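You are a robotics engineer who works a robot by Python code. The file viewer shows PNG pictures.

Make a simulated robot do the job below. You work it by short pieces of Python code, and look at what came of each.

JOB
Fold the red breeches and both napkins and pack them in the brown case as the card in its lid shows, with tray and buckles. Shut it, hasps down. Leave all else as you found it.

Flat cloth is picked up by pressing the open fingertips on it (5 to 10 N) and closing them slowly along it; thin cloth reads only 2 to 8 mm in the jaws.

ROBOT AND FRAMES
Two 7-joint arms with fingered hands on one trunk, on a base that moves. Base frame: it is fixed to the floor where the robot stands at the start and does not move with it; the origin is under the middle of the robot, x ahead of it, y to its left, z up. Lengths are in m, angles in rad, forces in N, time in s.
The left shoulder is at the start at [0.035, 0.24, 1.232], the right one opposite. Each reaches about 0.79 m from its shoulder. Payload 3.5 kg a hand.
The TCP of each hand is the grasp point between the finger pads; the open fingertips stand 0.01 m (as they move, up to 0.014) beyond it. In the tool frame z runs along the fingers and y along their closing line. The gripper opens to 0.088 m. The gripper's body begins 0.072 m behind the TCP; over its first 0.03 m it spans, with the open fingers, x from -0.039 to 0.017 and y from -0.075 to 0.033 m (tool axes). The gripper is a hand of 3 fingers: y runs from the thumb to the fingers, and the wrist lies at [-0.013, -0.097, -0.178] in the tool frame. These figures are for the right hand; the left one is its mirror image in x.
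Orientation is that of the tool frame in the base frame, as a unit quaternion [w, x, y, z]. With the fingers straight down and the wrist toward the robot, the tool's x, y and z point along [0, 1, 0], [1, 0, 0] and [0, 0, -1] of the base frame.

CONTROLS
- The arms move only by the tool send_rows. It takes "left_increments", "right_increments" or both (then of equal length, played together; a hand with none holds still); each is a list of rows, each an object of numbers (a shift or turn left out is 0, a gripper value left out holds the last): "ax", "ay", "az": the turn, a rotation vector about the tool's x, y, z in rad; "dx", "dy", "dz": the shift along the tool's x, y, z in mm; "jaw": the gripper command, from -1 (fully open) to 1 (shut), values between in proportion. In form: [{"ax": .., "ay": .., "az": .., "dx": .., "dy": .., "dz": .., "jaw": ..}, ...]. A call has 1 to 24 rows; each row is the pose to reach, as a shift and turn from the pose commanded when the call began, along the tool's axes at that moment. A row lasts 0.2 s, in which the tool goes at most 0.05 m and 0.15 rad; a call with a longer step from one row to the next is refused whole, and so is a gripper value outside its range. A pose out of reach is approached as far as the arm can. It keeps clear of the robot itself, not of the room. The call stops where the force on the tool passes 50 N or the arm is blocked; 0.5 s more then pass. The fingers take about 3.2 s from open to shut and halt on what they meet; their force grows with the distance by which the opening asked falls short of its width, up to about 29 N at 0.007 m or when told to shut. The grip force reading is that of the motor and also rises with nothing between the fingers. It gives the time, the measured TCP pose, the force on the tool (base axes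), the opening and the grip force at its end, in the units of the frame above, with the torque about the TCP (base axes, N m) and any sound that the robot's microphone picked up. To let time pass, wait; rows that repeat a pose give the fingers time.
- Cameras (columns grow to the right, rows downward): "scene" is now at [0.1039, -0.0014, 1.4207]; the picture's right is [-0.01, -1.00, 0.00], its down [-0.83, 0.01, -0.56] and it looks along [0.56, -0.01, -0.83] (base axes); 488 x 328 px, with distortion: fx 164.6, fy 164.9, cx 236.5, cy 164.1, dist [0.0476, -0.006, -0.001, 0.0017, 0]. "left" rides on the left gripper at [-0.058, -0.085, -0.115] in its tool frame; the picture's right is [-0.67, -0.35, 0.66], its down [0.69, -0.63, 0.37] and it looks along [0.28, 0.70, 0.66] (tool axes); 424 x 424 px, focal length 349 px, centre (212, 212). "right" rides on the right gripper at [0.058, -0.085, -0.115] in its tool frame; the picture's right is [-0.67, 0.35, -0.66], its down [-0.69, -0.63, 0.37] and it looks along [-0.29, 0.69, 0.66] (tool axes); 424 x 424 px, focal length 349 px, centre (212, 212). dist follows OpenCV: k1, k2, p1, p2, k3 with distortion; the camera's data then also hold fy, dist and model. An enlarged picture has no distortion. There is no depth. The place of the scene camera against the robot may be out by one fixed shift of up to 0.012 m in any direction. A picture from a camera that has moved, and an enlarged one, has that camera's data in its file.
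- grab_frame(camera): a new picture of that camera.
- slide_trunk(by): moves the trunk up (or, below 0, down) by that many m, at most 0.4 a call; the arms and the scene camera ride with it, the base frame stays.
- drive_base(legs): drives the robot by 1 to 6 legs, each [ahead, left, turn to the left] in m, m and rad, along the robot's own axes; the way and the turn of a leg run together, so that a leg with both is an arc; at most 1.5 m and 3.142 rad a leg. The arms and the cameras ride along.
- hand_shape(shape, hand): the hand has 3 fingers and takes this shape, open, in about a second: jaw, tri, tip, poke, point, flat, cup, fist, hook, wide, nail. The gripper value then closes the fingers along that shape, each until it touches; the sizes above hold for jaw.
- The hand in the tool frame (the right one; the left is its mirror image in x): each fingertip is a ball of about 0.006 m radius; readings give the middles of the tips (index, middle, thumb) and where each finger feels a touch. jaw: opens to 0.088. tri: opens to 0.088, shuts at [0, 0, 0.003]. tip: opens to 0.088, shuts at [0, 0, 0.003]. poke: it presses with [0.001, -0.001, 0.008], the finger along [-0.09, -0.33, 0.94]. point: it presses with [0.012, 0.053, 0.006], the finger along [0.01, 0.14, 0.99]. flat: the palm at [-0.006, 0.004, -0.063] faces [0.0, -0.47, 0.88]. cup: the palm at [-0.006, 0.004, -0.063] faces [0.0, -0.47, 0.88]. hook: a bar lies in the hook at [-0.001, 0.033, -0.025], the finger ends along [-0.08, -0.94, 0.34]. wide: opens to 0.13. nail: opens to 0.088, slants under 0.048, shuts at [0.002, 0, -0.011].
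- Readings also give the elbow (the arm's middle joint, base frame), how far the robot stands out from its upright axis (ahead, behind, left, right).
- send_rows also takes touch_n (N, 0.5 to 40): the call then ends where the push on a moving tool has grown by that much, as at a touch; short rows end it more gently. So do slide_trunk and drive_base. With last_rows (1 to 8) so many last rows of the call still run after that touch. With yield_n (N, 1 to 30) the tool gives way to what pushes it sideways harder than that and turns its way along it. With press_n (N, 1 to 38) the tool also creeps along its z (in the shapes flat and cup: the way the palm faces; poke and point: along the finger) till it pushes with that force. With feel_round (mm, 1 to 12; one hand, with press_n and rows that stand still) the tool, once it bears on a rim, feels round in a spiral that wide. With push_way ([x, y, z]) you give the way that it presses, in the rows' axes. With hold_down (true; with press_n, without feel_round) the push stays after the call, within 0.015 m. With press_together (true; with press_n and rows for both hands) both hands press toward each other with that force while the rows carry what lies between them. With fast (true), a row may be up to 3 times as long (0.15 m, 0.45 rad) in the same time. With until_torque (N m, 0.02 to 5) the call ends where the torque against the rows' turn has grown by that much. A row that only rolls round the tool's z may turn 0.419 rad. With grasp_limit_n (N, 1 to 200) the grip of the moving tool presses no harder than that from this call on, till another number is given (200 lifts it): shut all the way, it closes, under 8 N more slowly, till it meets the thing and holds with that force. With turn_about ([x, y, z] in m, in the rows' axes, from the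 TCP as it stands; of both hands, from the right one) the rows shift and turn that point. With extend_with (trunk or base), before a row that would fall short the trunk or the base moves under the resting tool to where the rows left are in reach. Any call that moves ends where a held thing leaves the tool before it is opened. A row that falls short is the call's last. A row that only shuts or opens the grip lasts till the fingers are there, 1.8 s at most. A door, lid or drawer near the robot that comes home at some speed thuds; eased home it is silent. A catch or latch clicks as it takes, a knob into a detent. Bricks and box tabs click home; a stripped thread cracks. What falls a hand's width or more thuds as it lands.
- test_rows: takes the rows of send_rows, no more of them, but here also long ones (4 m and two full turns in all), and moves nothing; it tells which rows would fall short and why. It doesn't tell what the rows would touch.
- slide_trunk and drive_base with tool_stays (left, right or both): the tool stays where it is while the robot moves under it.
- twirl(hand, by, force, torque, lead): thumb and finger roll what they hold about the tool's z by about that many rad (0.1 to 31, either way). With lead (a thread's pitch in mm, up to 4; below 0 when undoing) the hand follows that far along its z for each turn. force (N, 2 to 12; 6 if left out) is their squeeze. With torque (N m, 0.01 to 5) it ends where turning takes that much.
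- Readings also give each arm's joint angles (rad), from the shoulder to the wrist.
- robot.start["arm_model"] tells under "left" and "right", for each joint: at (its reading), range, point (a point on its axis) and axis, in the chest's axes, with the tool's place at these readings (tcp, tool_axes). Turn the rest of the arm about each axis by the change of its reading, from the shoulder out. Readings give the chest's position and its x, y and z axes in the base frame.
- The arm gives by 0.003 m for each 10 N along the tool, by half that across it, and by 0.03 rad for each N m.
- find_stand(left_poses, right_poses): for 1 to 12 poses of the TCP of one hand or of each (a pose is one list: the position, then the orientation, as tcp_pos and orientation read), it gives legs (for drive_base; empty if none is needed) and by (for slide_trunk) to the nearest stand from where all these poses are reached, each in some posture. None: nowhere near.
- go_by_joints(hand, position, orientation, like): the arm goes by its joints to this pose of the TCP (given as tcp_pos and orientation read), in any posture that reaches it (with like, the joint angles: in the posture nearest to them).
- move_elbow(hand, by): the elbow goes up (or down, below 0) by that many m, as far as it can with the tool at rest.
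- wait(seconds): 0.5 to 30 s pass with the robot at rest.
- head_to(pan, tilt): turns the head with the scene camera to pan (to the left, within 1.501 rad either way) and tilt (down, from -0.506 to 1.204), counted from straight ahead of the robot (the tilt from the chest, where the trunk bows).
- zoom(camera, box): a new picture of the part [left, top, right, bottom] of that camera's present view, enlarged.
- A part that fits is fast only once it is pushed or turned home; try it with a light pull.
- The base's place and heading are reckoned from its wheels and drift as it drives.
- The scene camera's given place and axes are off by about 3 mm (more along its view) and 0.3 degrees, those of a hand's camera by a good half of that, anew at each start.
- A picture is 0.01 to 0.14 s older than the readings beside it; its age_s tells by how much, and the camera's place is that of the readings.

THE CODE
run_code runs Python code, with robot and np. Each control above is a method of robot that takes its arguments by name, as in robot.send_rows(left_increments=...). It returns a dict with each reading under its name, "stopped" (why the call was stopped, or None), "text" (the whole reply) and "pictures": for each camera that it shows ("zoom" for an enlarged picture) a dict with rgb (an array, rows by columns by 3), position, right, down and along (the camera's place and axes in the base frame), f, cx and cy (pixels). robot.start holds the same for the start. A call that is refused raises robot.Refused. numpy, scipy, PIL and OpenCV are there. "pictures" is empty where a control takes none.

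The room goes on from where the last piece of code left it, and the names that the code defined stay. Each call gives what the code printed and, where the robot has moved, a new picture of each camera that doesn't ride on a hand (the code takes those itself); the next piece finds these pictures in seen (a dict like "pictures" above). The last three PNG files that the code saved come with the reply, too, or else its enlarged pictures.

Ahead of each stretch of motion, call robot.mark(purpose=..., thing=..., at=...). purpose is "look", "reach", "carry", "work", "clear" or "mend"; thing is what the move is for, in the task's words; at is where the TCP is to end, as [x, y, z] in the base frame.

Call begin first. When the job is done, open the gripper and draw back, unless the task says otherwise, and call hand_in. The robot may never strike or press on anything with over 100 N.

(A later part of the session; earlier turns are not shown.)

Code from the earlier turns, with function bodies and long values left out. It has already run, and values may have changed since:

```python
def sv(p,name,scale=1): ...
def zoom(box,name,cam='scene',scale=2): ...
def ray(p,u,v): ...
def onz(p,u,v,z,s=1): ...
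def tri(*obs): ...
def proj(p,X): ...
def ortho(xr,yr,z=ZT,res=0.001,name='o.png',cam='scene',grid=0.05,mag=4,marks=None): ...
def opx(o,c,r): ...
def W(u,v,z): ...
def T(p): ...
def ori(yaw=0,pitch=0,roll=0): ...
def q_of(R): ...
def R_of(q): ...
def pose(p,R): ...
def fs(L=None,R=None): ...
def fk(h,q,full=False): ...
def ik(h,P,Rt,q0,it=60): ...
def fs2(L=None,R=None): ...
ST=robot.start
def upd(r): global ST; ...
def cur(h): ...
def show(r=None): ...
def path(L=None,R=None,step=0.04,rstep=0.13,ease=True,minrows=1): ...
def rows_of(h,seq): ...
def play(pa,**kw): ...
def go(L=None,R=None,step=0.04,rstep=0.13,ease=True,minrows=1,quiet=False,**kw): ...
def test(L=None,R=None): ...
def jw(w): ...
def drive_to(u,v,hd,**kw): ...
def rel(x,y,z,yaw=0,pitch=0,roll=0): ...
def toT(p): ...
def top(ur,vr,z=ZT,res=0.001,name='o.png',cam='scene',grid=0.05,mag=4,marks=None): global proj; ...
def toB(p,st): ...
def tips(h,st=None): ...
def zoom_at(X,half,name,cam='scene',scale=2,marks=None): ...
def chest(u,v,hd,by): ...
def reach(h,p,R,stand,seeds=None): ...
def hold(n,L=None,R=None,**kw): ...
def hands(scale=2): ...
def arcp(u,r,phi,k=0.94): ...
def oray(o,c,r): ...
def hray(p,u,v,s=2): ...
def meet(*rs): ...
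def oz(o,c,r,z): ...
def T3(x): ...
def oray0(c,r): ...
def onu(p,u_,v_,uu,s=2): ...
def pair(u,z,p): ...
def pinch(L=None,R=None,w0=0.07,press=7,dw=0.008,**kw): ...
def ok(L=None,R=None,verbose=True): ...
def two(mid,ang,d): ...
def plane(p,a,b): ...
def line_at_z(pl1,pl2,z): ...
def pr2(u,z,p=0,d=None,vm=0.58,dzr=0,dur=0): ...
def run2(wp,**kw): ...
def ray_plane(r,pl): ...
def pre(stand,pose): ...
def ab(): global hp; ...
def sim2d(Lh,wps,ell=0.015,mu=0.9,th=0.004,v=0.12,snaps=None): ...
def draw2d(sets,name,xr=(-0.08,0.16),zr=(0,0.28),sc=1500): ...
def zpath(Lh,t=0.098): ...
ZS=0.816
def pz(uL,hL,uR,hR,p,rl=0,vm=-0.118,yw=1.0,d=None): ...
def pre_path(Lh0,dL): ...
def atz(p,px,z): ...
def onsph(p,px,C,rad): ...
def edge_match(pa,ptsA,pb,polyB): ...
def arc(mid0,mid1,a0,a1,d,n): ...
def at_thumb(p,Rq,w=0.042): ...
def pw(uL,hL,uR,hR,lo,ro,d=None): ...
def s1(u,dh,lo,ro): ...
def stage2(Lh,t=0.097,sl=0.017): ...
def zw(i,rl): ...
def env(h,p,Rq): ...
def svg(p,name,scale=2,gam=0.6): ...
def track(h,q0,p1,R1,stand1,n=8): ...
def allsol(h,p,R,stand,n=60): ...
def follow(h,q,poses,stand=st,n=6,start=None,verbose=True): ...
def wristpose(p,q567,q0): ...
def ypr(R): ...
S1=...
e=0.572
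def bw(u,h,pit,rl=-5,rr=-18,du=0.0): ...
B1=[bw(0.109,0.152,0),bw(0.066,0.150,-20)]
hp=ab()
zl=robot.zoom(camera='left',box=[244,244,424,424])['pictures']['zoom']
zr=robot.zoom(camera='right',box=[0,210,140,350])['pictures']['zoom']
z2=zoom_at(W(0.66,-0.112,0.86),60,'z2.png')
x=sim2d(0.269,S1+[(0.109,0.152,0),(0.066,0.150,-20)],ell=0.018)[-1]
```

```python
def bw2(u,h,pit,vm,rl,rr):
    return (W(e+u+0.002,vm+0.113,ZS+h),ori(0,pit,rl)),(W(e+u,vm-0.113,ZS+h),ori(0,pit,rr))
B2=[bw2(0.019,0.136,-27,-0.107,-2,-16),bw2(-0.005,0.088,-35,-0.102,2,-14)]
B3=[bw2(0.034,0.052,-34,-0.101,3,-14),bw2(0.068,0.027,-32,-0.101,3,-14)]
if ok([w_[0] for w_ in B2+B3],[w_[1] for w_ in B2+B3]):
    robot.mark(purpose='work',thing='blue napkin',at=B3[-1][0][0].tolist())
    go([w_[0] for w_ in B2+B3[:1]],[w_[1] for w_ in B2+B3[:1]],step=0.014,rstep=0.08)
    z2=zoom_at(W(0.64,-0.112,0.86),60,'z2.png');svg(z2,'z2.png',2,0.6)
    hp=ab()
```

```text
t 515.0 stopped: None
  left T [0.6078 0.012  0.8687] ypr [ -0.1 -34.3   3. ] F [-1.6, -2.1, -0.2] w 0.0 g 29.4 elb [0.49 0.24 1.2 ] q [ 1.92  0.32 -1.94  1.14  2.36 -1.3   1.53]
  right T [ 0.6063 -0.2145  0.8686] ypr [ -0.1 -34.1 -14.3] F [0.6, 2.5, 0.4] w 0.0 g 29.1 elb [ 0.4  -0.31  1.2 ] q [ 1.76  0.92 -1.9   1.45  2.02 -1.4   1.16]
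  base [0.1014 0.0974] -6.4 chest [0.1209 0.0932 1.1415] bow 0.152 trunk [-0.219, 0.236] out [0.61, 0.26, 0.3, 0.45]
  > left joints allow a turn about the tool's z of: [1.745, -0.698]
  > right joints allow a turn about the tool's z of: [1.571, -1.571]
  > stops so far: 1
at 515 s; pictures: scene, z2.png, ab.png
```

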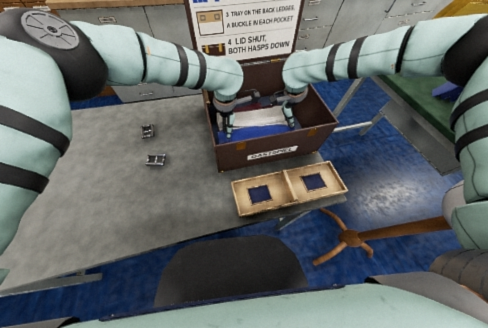

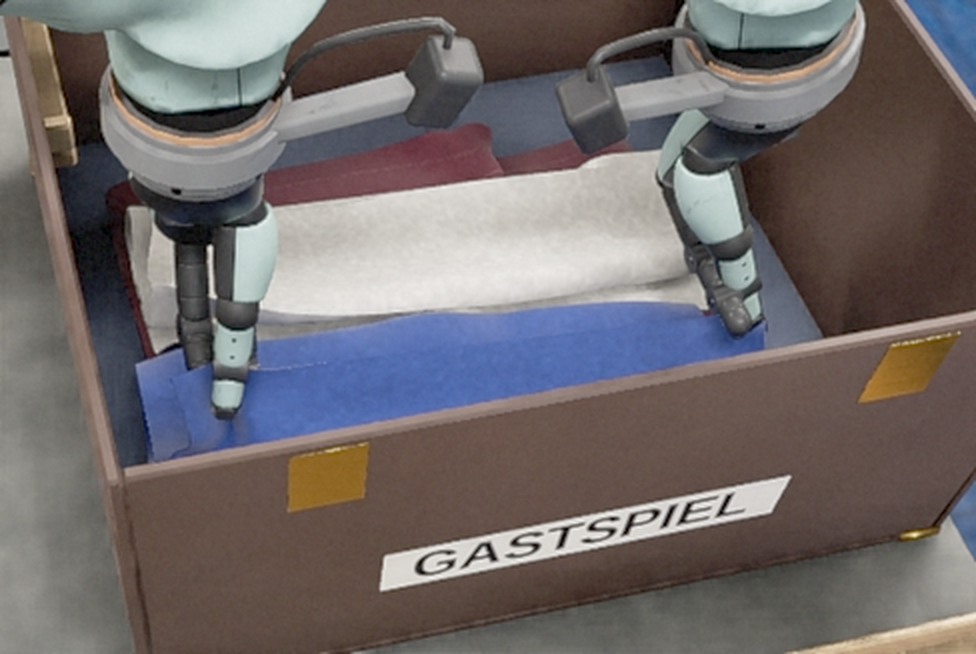

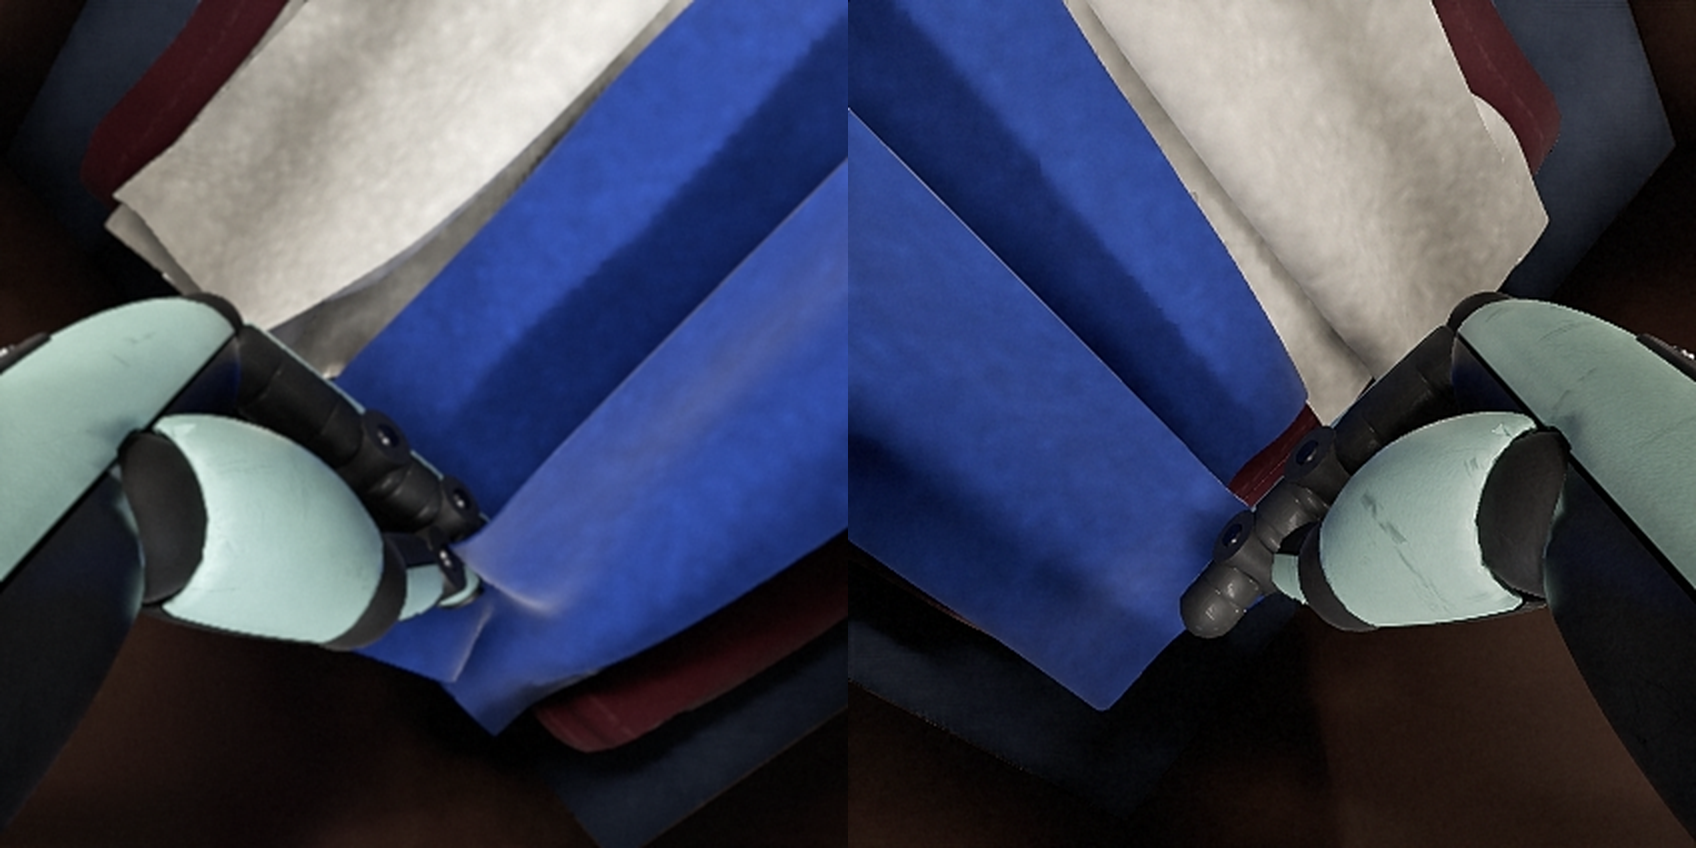

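```python
tl=top((0.5,0.75),(-0.33,0.1),z=0.832,name='tl.png',res=0.0005,cam='left',mag=1)
tr=top((0.5,0.75),(-0.33,0.1),z=0.832,name='tr.png',res=0.0005,cam='right',mag=1)
```

```text
at 515 s; pictures: tl.png, tr.png
```

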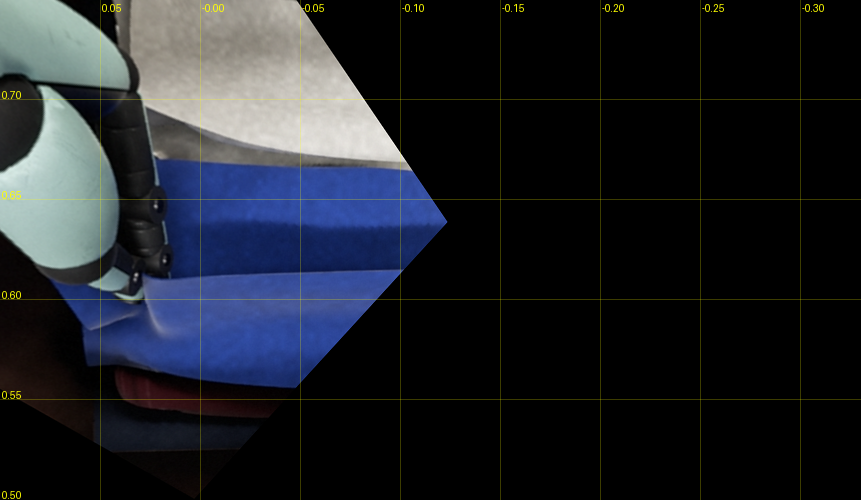

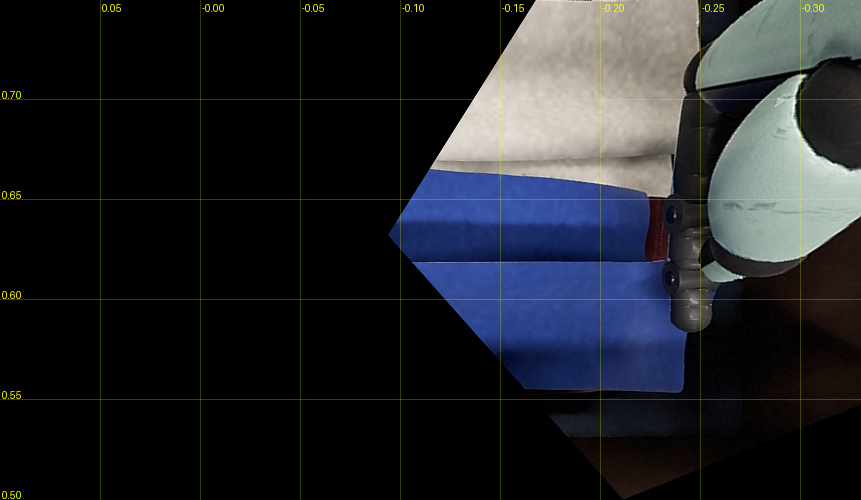

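```python
fL=(W(0.643,0.012,0.845),ori(0,-33,3));fR=(W(0.635,-0.214,0.845),ori(0,-33,-14))
robot.mark(purpose='work',thing='blue napkin',at=fL[0].tolist())
go([fL],[fR],step=0.012,quiet=True)
robot.mark(purpose='clear',thing='blue napkin',at=(fL[0]+fL[1].apply([0,-0.008,0])).tolist())
rows=[dict(dy=-9*min(1,(i+1)/4),jaw=jw(0.022)) for i in range(5)]
r=upd(robot.send_rows(left_increments=rows,right_increments=rows));show(r)
print(ST['left_fingertips'],ST['right_fingertips'])
z2=zoom_at(W(0.64,-0.112,0.86),60,'z2.png');svg(z2,'z2.png',2,0.6)
hp=ab()
```

```text
t 518.5 stopped: None
  left T [0.6358 0.0125 0.8498] ypr [  0.1 -32.9   2.9] F [-0.4, 0.0, 0.2] w 0.0221 g 0.0 elb [0.49 0.23 1.17] q [ 1.84  0.27 -1.93  0.98  2.34 -1.31  1.46]
  right T [ 0.6283 -0.2121  0.8504] ypr [ -0.  -33.1 -14. ] F [0.1, -1.5, 0.0] w 0.0224 g 0.0 elb [ 0.41 -0.29  1.18] q [ 1.71  0.85 -1.87  1.32  2.   -1.38  1.09]
  base [0.1014 0.0973] -6.4 chest [0.1211 0.0931 1.1414] bow 0.152 trunk [-0.219, 0.236] out [0.63, 0.26, 0.3, 0.43]
  > left joints allow a turn about the tool's z of: [1.396, -0.524]
  > right joints allow a turn about the tool's z of: [1.222, -1.222]
  > stops so far: 1
[[-0.005, 0.0174, 0.0037], [0.0088, 0.0172, 0.0026], [0.0005, -0.0174, 0.0018]] [[0.0052, 0.0162, 0.0033], [-0.0094, 0.0179, 0.0032], [0.0003, -0.0186, 0.0015]]
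at 519 s; pictures: scene, z2.png, ab.png
```

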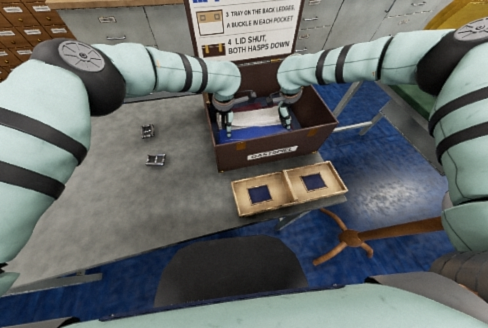

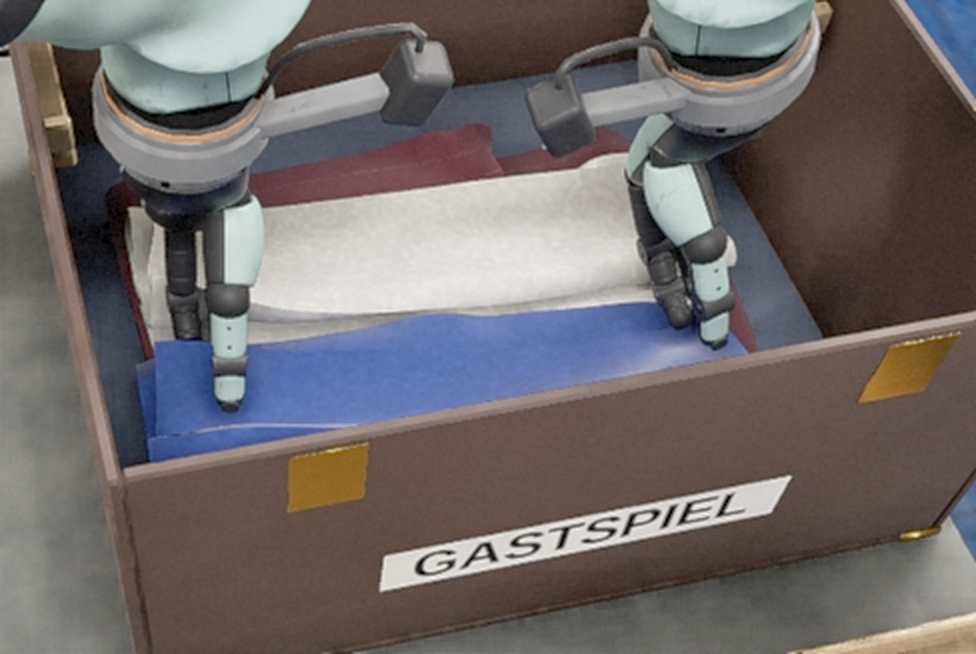

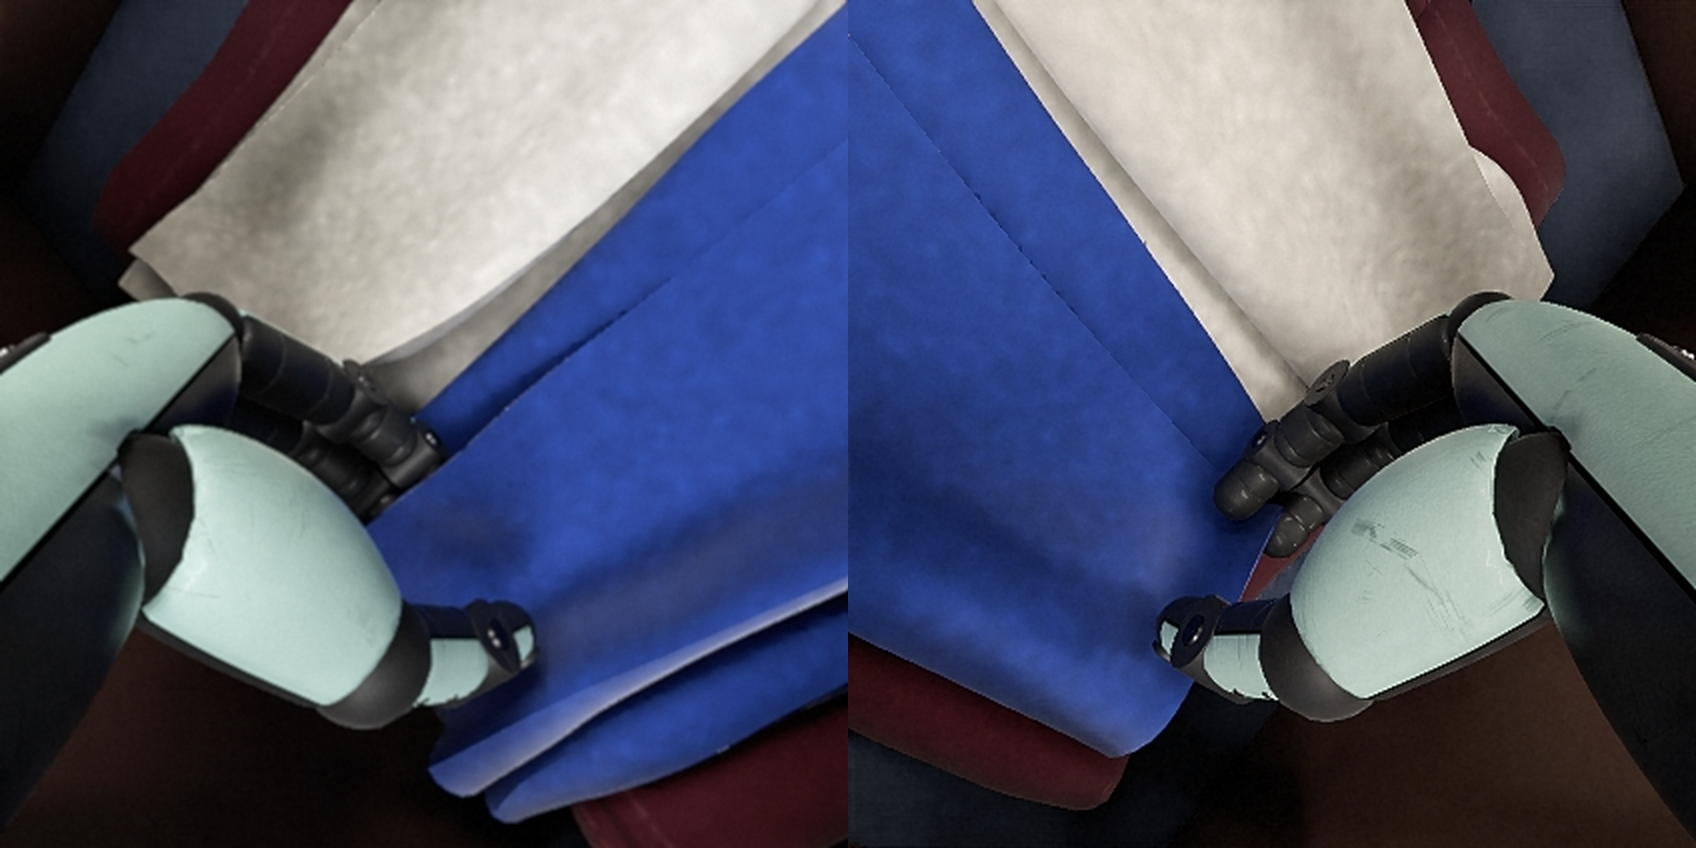

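```python
Lw=[(W(0.662,0.010,0.858),ori(0,-33,3)),(W(0.668,0.006,0.90),ori(0,-30,0)),(W(0.645,0.0,0.99),ori(0,-22,-4))]
Rw=[(W(0.634,-0.212,0.87),ori(0,-33,-14)),(W(0.638,-0.212,0.91),ori(0,-30,-12)),(W(0.635,-0.215,0.99),ori(0,-22,-5))]
if ok(Lw,Rw):
    robot.mark(purpose='clear',thing='blue napkin',at=Lw[-1][0].tolist())
    go(Lw,Rw,step=0.02)
    tl=top((0.5,0.85),(-0.33,0.1),z=0.832,name='tl.png',res=0.0006,cam='left',mag=1)
    tr=top((0.5,0.85),(-0.33,0.1),z=0.832,name='tr.png',res=0.0006,cam='right',mag=1)
    z2=zoom_at(W(0.66,-0.112,0.86),60,'z2.png');svg(z2,'z2.png',2,0.6)
```

```text
t 521.0 stopped: None
  left T [6.449e-01 4.000e-04 9.903e-01] ypr [  0.  -22.1  -3.7] F [-0.5, 0.0, -1.1] w 0.0221 g 0.1 elb [0.48 0.27 1.27] q [ 2.12  0.48 -1.89  1.27  2.29 -1.25  1.58]
  right T [ 0.6345 -0.2152  0.9899] ypr [  0.2 -21.9  -5.3] F [0.6, -0.2, 0.6] w 0.0224 g 0.0 elb [ 0.36 -0.34  1.25] q [ 1.89  1.14 -1.74  1.55  2.07 -1.4   1.06]
  base [0.1014 0.0974] -6.4 chest [0.1206 0.093  1.1421] bow 0.151 trunk [-0.219, 0.236] out [0.62, 0.26, 0.3, 0.49]
  > left joints allow a turn about the tool's z of: [1.92, -0.873]
  > right joints allow a turn about the tool's z of: [1.745, -1.396]
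  > stops so far: 1
at 521 s; pictures: scene, tl.png, tr.png, z2.png
```

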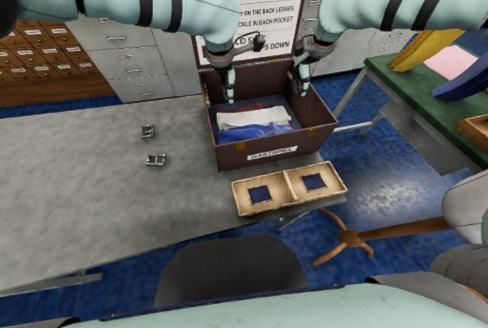

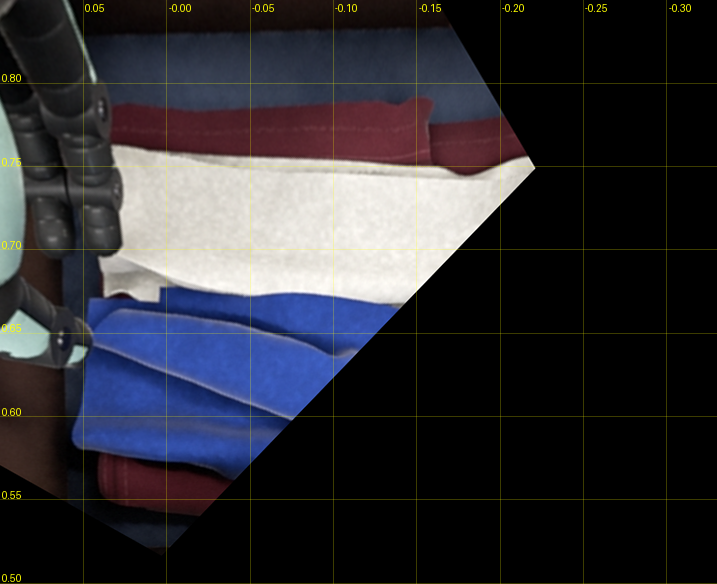

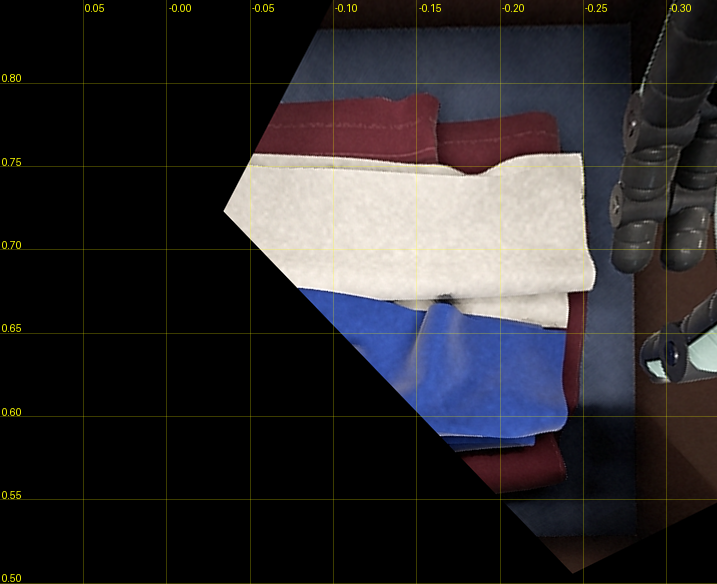

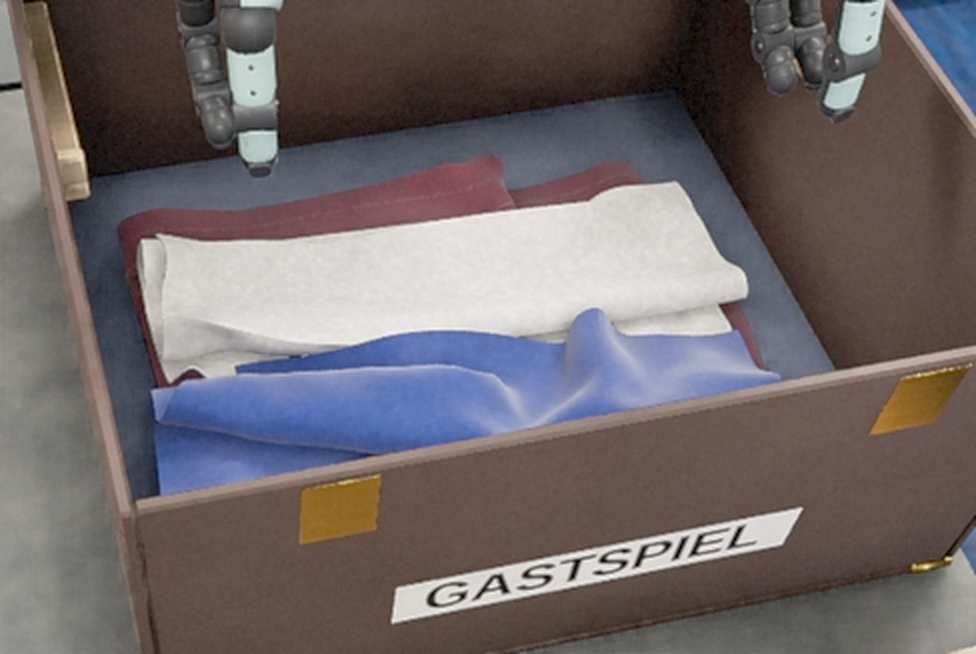

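```python
zl=robot.zoom(camera='left',box=[204,120,424,400])['pictures']['zoom'];svg(zl,'zl.png',2.2,0.6)
zr=robot.zoom(camera='right',box=[0,120,200,350])['pictures']['zoom'];svg(zr,'zr.png',2.2,0.6)
z2=zoom_at(W(0.64,-0.09,0.84),42,'z2.png');svg(z2,'z2.png',2.6,0.7)
```

```text
at 521 s; pictures: zl.png, zr.png, z2.png
```

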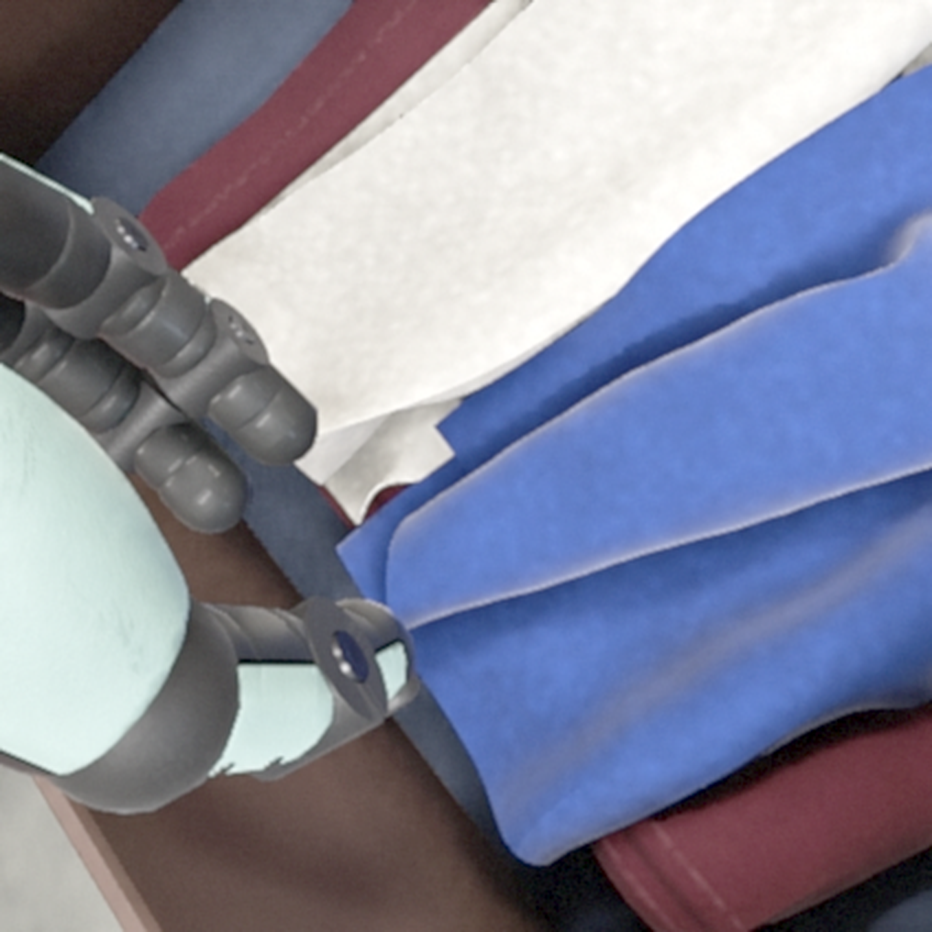

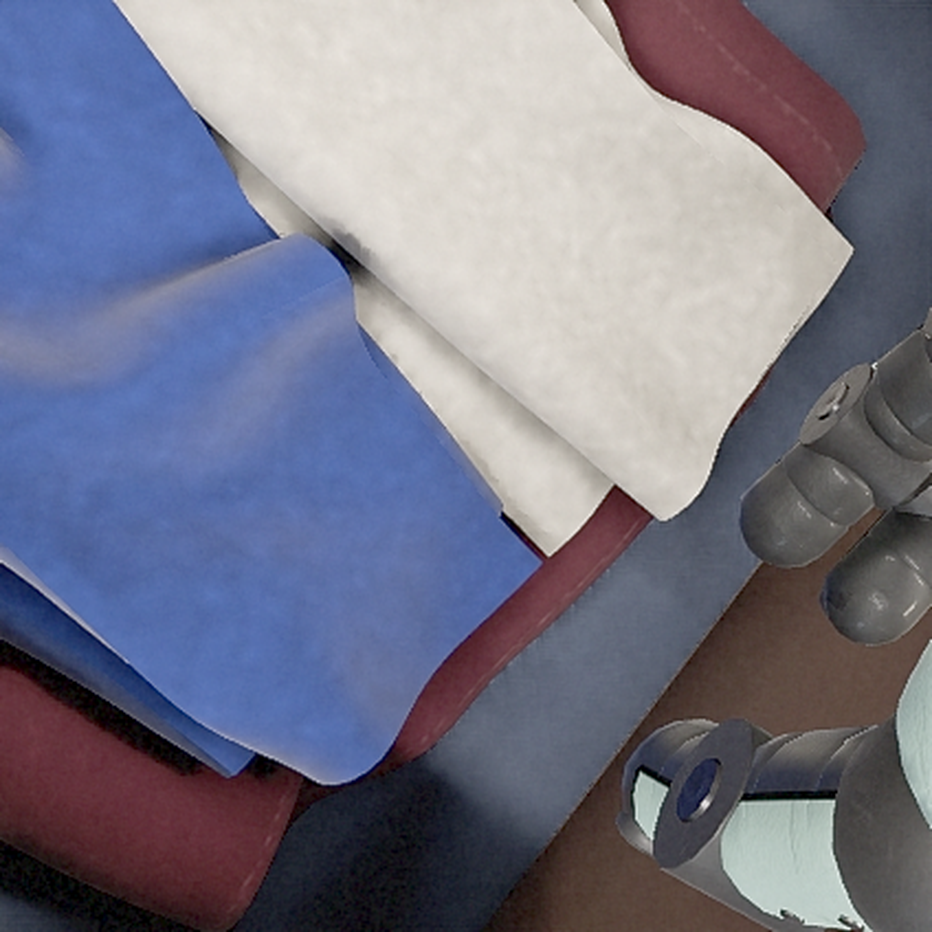

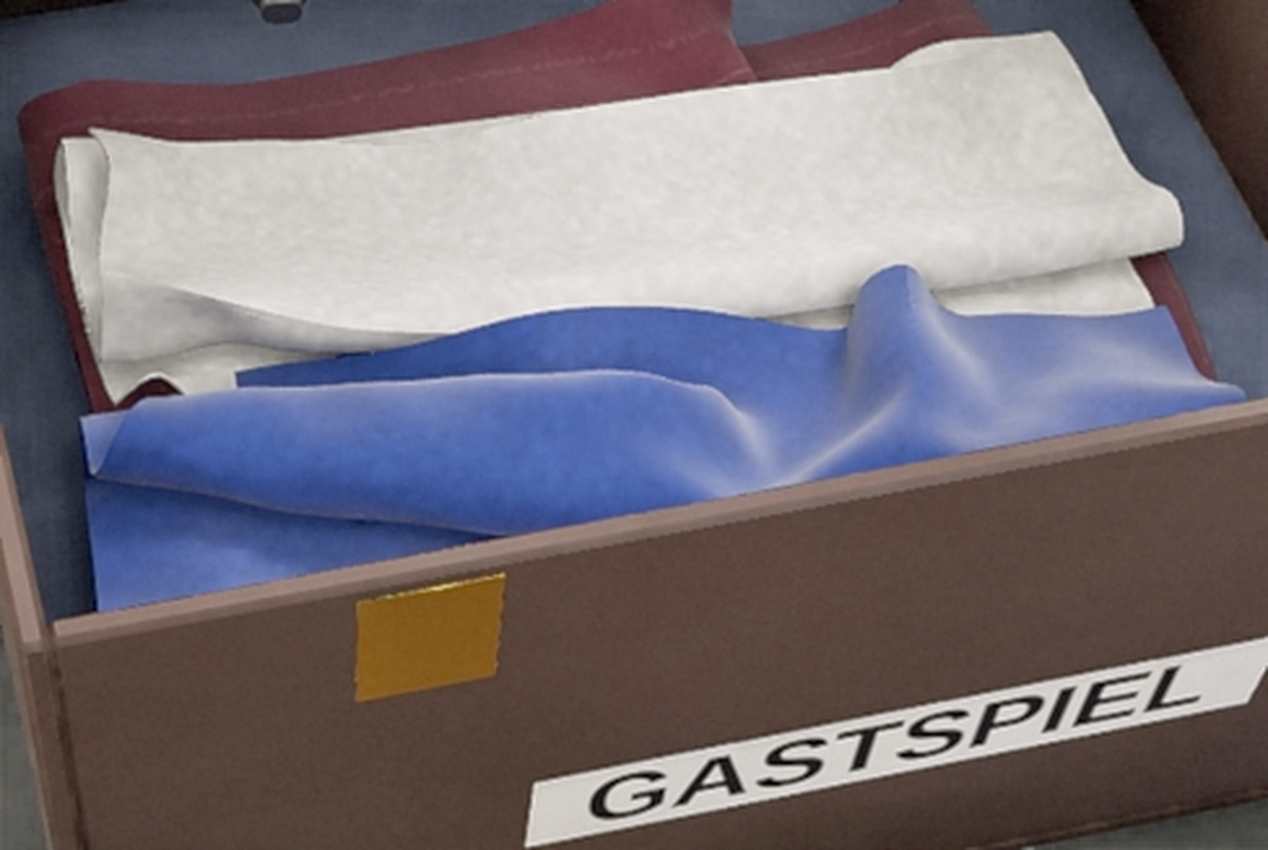

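```python
def sc(pts,s0,s1=2): return [((a+.5)/s0*s1-.5,(b+.5)/s0*s1-.5) for a,b in pts]
print('corner',meet(hray(zl,435,427,2.2),hray(z2,235,372,2.6)))
print('first fold end',meet(hray(zl,337,547,2.2),hray(z2,80,415,2.6)))
print('top edge');edge_match(zl,sc([(465,400),(540,350),(615,293),(670,235),(720,197),(810,135),(900,77)],2.2),z2,sc([(235,372),(300,360),(370,352),(450,335),(510,315),(560,308),(640,307),(720,315),(810,328),(845,330)],2.6))
print('ridge');edge_match(zl,sc([(400,525),(470,475),(560,417),(650,363),(780,302),(890,263)],2.2),z2,sc([(140,400),(200,392),(300,384),(450,378),(560,371),(620,371),(680,382),(720,390)],2.6))
print('2nd fold');edge_match(zl,sc([(420,624),(560,582),(700,538),(850,490)],2.2),z2,sc([(92,476),(200,493),(280,512),(380,522),(500,535)],2.6))
print('pleat top',meet(hray(zr,305,235,2.2),hray(z2,900,265,2.6)))
print('right corner',meet(hray(zr,542,560,2.2),hray(z2,1165,307,2.6)))
print('white FR corner',meet(hray(zr,549,556,2.2),hray(z2,1153,305,2.6)),'white loop',meet(hray(zr,660,520,2.2),hray(z2,1180,243,2.6)))
print('white FL',meet(hray(zl,358,525,2.2),hray(z2,115,405,2.6)))
```

```text
corner (array([0.6766, 0.0041, 0.8392]), [0.0011, 0.0011])
first fold end (array([0.67  , 0.0446, 0.8394]), [0.0012, 0.0012])
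top edge
(422.68181818181813, 363.59090909090907) (array([ 0.6756, -0.0078,  0.8418]), [0.0001, 0.0001])
(490.8636363636363, 318.1363636363636) (array([ 0.6719, -0.0301,  0.8451]), [0.0001, 0.0001])
(559.0454545454545, 266.3181818181818) (array([ 0.669 , -0.0524,  0.8512]), [0.0, 0.0])
(609.0454545454545, 213.59090909090907) (array([ 0.6705, -0.0702,  0.8522]), [0.0001, 0.0001])
(654.5, 179.04545454545453) (array([ 0.6696, -0.0838,  0.8518]), [0.0001, 0.0001])
(736.3181818181818, 122.68181818181817) (array([ 0.6675, -0.1073,  0.8479]), [0.0, 0.0])
(818.1363636363636, 69.95454545454545) (array([ 0.6653, -0.1301,  0.8417]), [0.0001, 0.0001])
ridge
(363.59090909090907, 477.2272727272727) (array([0.6606, 0.023 , 0.8529]), [0.0001, 0.0001])
(427.2272727272727, 431.77272727272725) (array([0.6586, 0.0014, 0.8535]), [0.0001, 0.0001])
(509.0454545454545, 379.0454545454545) (array([ 0.655 , -0.0239,  0.8539]), [0.0002, 0.0002])
(590.8636363636363, 329.95454545454544) (array([ 0.6511, -0.0469,  0.8545]), [0.0001, 0.0001])
(709.0454545454545, 274.5) (array([ 0.6423, -0.0756,  0.8601]), [0.0001, 0.0001])
(809.0454545454545, 239.04545454545453) (array([ 0.6341, -0.096 ,  0.8608]), [0.0001, 0.0001])
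2nd fold
(381.77272727272725, 567.2272727272726) (array([0.6402, 0.0359, 0.8473]), [0.0001, 0.0001])
(509.0454545454545, 529.0454545454545) (array([0.6276, 0.0032, 0.8437]), [0.0, 0.0])
(636.3181818181818, 489.0454545454545) (array([ 0.6159, -0.0281,  0.8448]), [0.0, 0.0])
(772.6818181818181, 445.4090909090909) (array([ 0.6064, -0.0526,  0.8468]), [0.0063, 0.0063])
pleat top (array([ 0.6592, -0.1587,  0.8627]), [0.0015, 0.0015])
right corner (array([ 0.6512, -0.2356,  0.8395]), [0.0012, 0.0012])
white FR corner (array([ 0.6536, -0.2353,  0.8377]), [0.0027, 0.0027]) white loop (array([ 0.676 , -0.2515,  0.8345]), [0.0017, 0.0017])
white FL (array([0.6703, 0.0358, 0.841 ]), [0.001, 0.001])
at 521 s; pictures: none, as the robot has not moved
```

```python
Rq=ori(-12,-40,5);w=0.026
G=W(0.654,0.015,0.854)
pre_=G+np.array([0,0,0.035])+W(0.008,0,0)
print(env('left',G,Rq))
print([T(G+Rq.apply(x)).round(3) for x in([-0.005,0.0195,0.003],[0.009,0.0195,0.003],[0,-0.0195,0.002],[0.024,0.033,-0.09],[0.039,0.033,-0.072],[0.039,0.033,-0.102])])
if ok(L=[(pre_,Rq,jw(w)),(G,Rq)]):
    robot.mark(purpose='mend',thing='blue napkin',at=G.tolist())
    go(L=[(pre_,Rq,jw(w))],step=0.03)
    zl=robot.grab_frame(camera='left')['pictures']['left'];svg(zl,'zl.png',2.2,0.7)
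    tl=top((0.55,0.75),(-0.12,0.08),z=0.85,name='tl.png',res=0.00025,cam='left',mag=1,grid=0.02)
```

```text
{'cam': ([0.648, -0.056, 0.991], 0.022), 'body1': ([0.649, 0.046, 0.96], 0), 'body2': ([0.638, -0.008, 0.956], 0), 'flange': ([0.681, 0.01, 0.995], 0.042), 'wrist': ([0.692, 0.002, 1.053], 0.05), 'thumb': ([0.644, 0.011, 0.92], 0)}
[array([0.666, 0.009, 0.839]), array([0.669, 0.022, 0.84 ]), array([0.638, 0.017, 0.865]), array([0.739, 0.017, 0.904]), array([0.732, 0.035, 0.891]), array([0.75 , 0.029, 0.914])]
t 522.6 stopped: None
  left T [0.6637 0.0127 0.8879] ypr [-12.1 -39.8   4.7] F [-0.1, -0.3, 0.3] w 0.0259 g 0.0 elb [0.46 0.16 1.12] q [ 1.76 -0.02 -1.77  0.22  2.54 -1.79  1.03]
  right T [ 0.6343 -0.2155  0.9896] ypr [  0.2 -22.   -5.2] F [-0.1, -0.6, 1.5] w 0.0224 g 0.1 elb [ 0.36 -0.34  1.25] q [ 1.89  1.13 -1.74  1.55  2.07 -1.4   1.06]
  base [0.1014 0.0974] -6.4 chest [0.1206 0.0924 1.1421] bow 0.151 trunk [-0.219, 0.236] out [0.66, 0.26, 0.31, 0.49]
  > left joints allow a turn about the tool's z of: [0.524, 0.0]
  > stops so far: 1
at 523 s; pictures: scene, zl.png, tl.png
```

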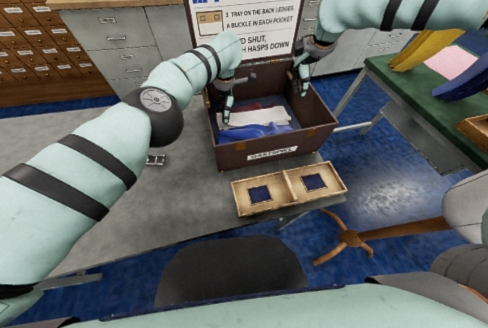

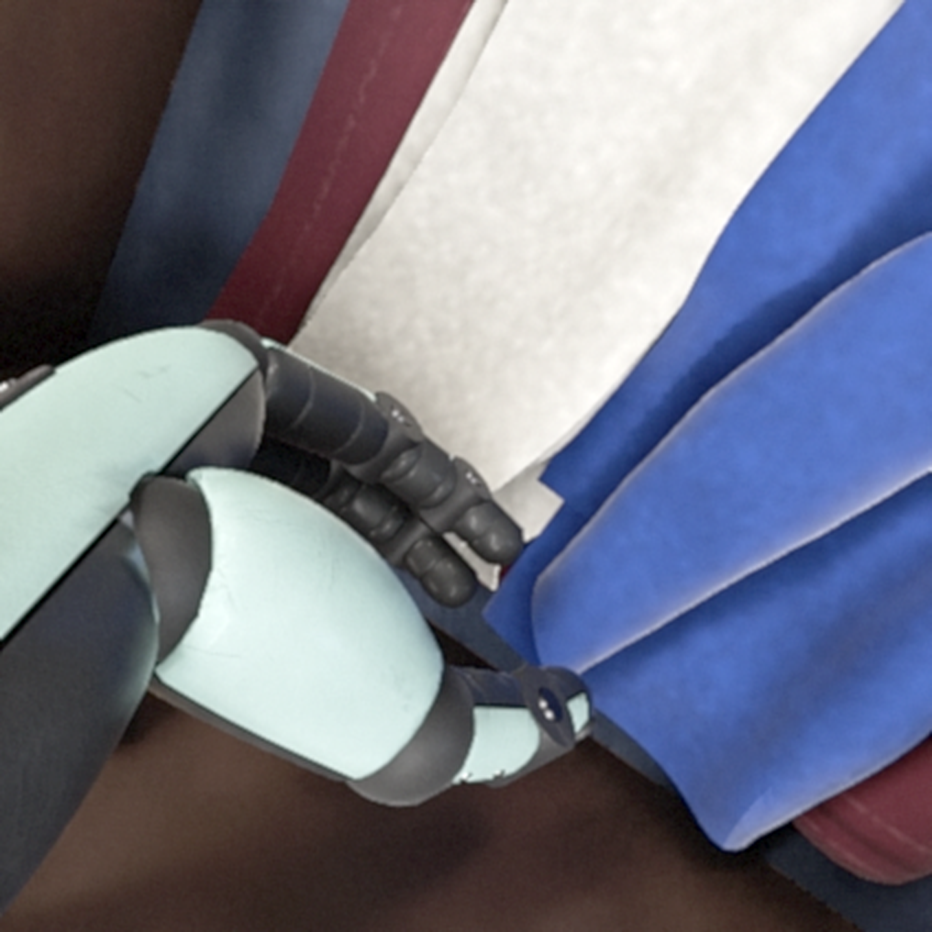

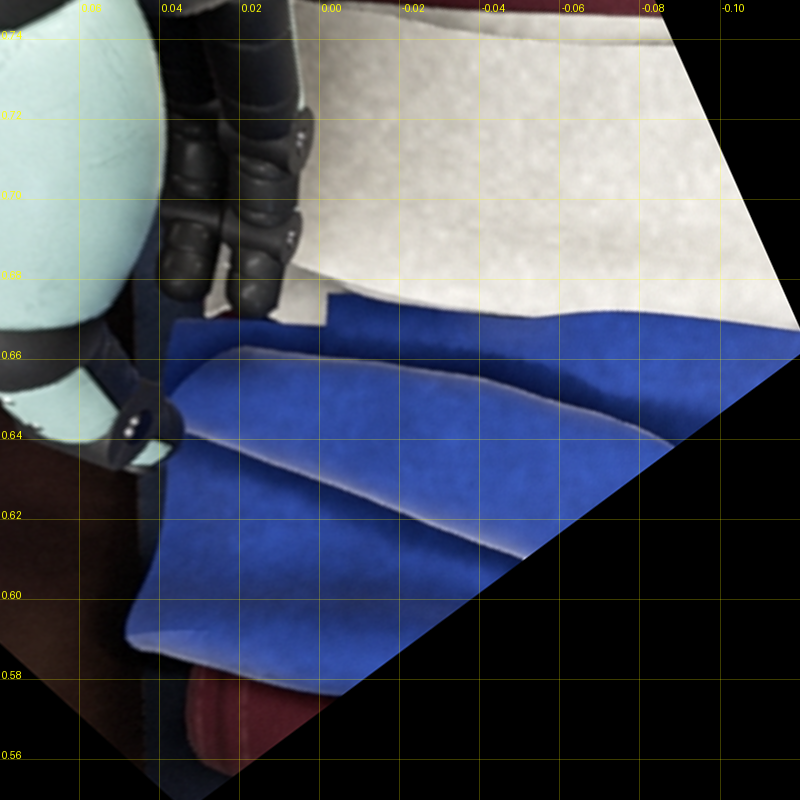

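```python
G0=W(0.658,0.008,0.8585);G1=W(0.651,0.0095,0.8555)
robot.mark(purpose='mend',thing='blue napkin',at=G1.tolist())
go(L=[(G0,Rq)],step=0.012,quiet=True)
print([T(x).round(3) for x in tips('left')],ST['left_force'])
pl,Rl=cur('left');dd=Rl.inv().apply(G1-pl)*1000
rows=[dict(dx=float(dd[0]*min(1,(i+1)/3)),dy=float(dd[1]*min(1,(i+1)/3)),dz=float(dd[2]*min(1,(i+1)/3)),jaw=1.0) for i in range(7)]
r=upd(robot.send_rows(left_increments=rows));show(r);print(ST['left_fingertips'])
zl=robot.zoom(camera='left',box=[130,150,404,424])['pictures']['zoom'];svg(zl,'zl.png',2,0.6)
z2=zoom_at(W(0.64,-0.04,0.85),30,'z2.png');svg(z2,'z2.png',2,0.6)
```

```text
[array([0.67 , 0.004, 0.854]), array([0.673, 0.018, 0.855]), array([0.643, 0.014, 0.88 ])] [-0.8, 0.6, -0.5]
t 525.6 stopped: None
  left T [0.6496 0.0101 0.855 ] ypr [-12.2 -40.1   4.9] F [-0.5, 0.3, -0.5] w 0.0 g 29.1 elb [0.47 0.18 1.12] q [ 1.72  0.05 -1.77  0.44  2.45 -1.67  1.1 ]
  right T [ 0.6346 -0.2153  0.9899] ypr [  0.2 -22.   -5.4] F [1.5, -1.6, 0.4] w 0.0224 g 0.0 elb [ 0.36 -0.34  1.25] q [ 1.91  1.13 -1.76  1.54  2.08 -1.38  1.05]
  base [0.1014 0.0974] -6.4 chest [0.1206 0.0927 1.1424] bow 0.151 trunk [-0.22, 0.235] out [0.65, 0.26, 0.31, 0.48]
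  > left_mean force: [-0.53, 0.24, -0.41]
  > right_mean force: [1.5, -1.65, 0.39]
  > left joints allow a turn about the tool's z of: [0.524, 0.0]
  > stops so far: 1
[[-0.0052, -0.0035, 0.0018], [0.0093, -0.0007, 0.003], [0.0013, 0.0004, 0.0017]]
at 527 s; pictures: scene, zl.png, z2.png
```

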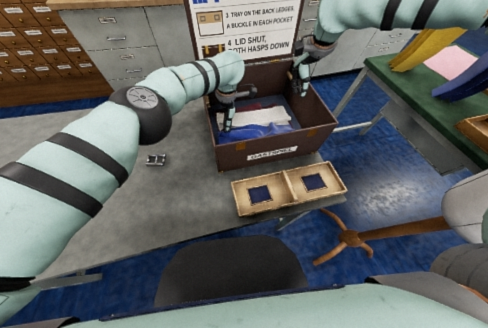

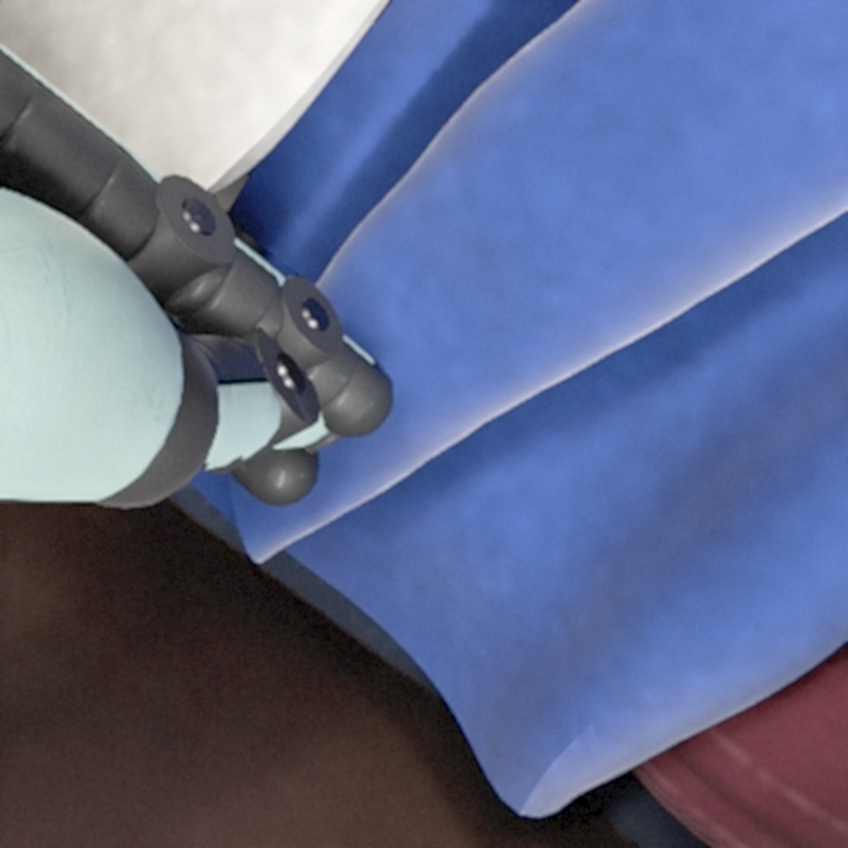

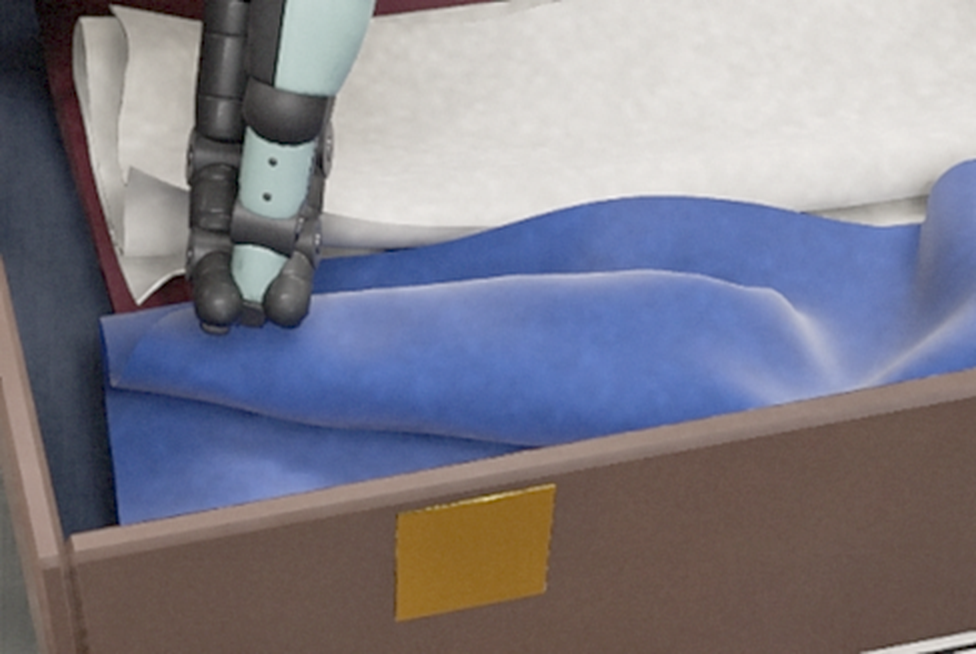

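```python
print('ridge');edge_match(zl,[(325,280),(380,200),(470,95),(580,5)],z2,[(300,294),(400,287),(500,277),(600,271),(650,269),(720,282)])
print('2nd fold');edge_match(zl,[(300,540),(450,448),(620,345),(800,235)],z2,[(112,385),(200,400),(300,422),(400,430),(530,444)])
print('end',meet(hray(zl,258,562),hray(z2,112,385)))
print('top edge');edge_match(zl,[(260,170),(320,100),(385,10)],z2,[(320,258),(400,250),(480,235),(560,205),(640,196)])
for x in tips('left'): print(T(x),((proj(z2,x)+.5)*2).round(0),((proj(zl,x)+.5)*2).round(0))
```

```text
ridge
(325, 280) (array([ 0.657 , -0.0042,  0.8508]), [0.0001, 0.0001])
(380, 200) (array([ 0.6568, -0.018 ,  0.8493]), [0.0001, 0.0001])
(470, 95) (array([ 0.6544, -0.0369,  0.8503]), [0.0, 0.0])
(580, 5) (array([ 0.6489, -0.054 ,  0.8547]), [0.0001, 0.0001])
2nd fold
(300, 540) (array([0.6389, 0.0354, 0.8461]), [0.0001, 0.0001])
(450, 448) (array([0.6288, 0.0094, 0.843 ]), [0.0001, 0.0001])
(620, 345) (array([ 0.6191, -0.0181,  0.8434]), [0.0001, 0.0001])
(800, 235) (array([ 0.6103, -0.0432,  0.8436]), [0.0004, 0.0004])
end (array([0.643 , 0.0454, 0.8451]), [0.0014, 0.0014])
top edge
(260, 170) (array([ 0.6751, -0.009 ,  0.8417]), [0.0, 0.0])
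(320, 100) (array([ 0.6724, -0.0236,  0.8437]), [0.0, 0.0])
(385, 10) (array([ 0.6706, -0.0397,  0.8461]), [0.0, 0.0])
[0.6447 0.0057 0.8554] [[287. 326.]] [[354. 396.]]
[0.6492 0.0198 0.854 ] [[222. 325.]] [[281. 447.]]
[0.6491 0.0116 0.8536] [[258. 321.]] [[310. 404.]]
at 527 s; pictures: none, as the robot has not moved
```

```python
print(meet(hray(zl,352,397),hray(z2,286,298)),T(tips('left')[0]))
print(meet(hray(zl,281,468),hray(z2,217,297)),T(tips('left')[1]))
```

```text
(array([0.6456, 0.0042, 0.8622]), [0.0016, 0.0016]) [0.6447 0.0057 0.8554]
(array([0.6482, 0.0192, 0.8626]), [0.0018, 0.0018]) [0.6492 0.0198 0.854 ]
at 527 s; pictures: none, as the robot has not moved
```

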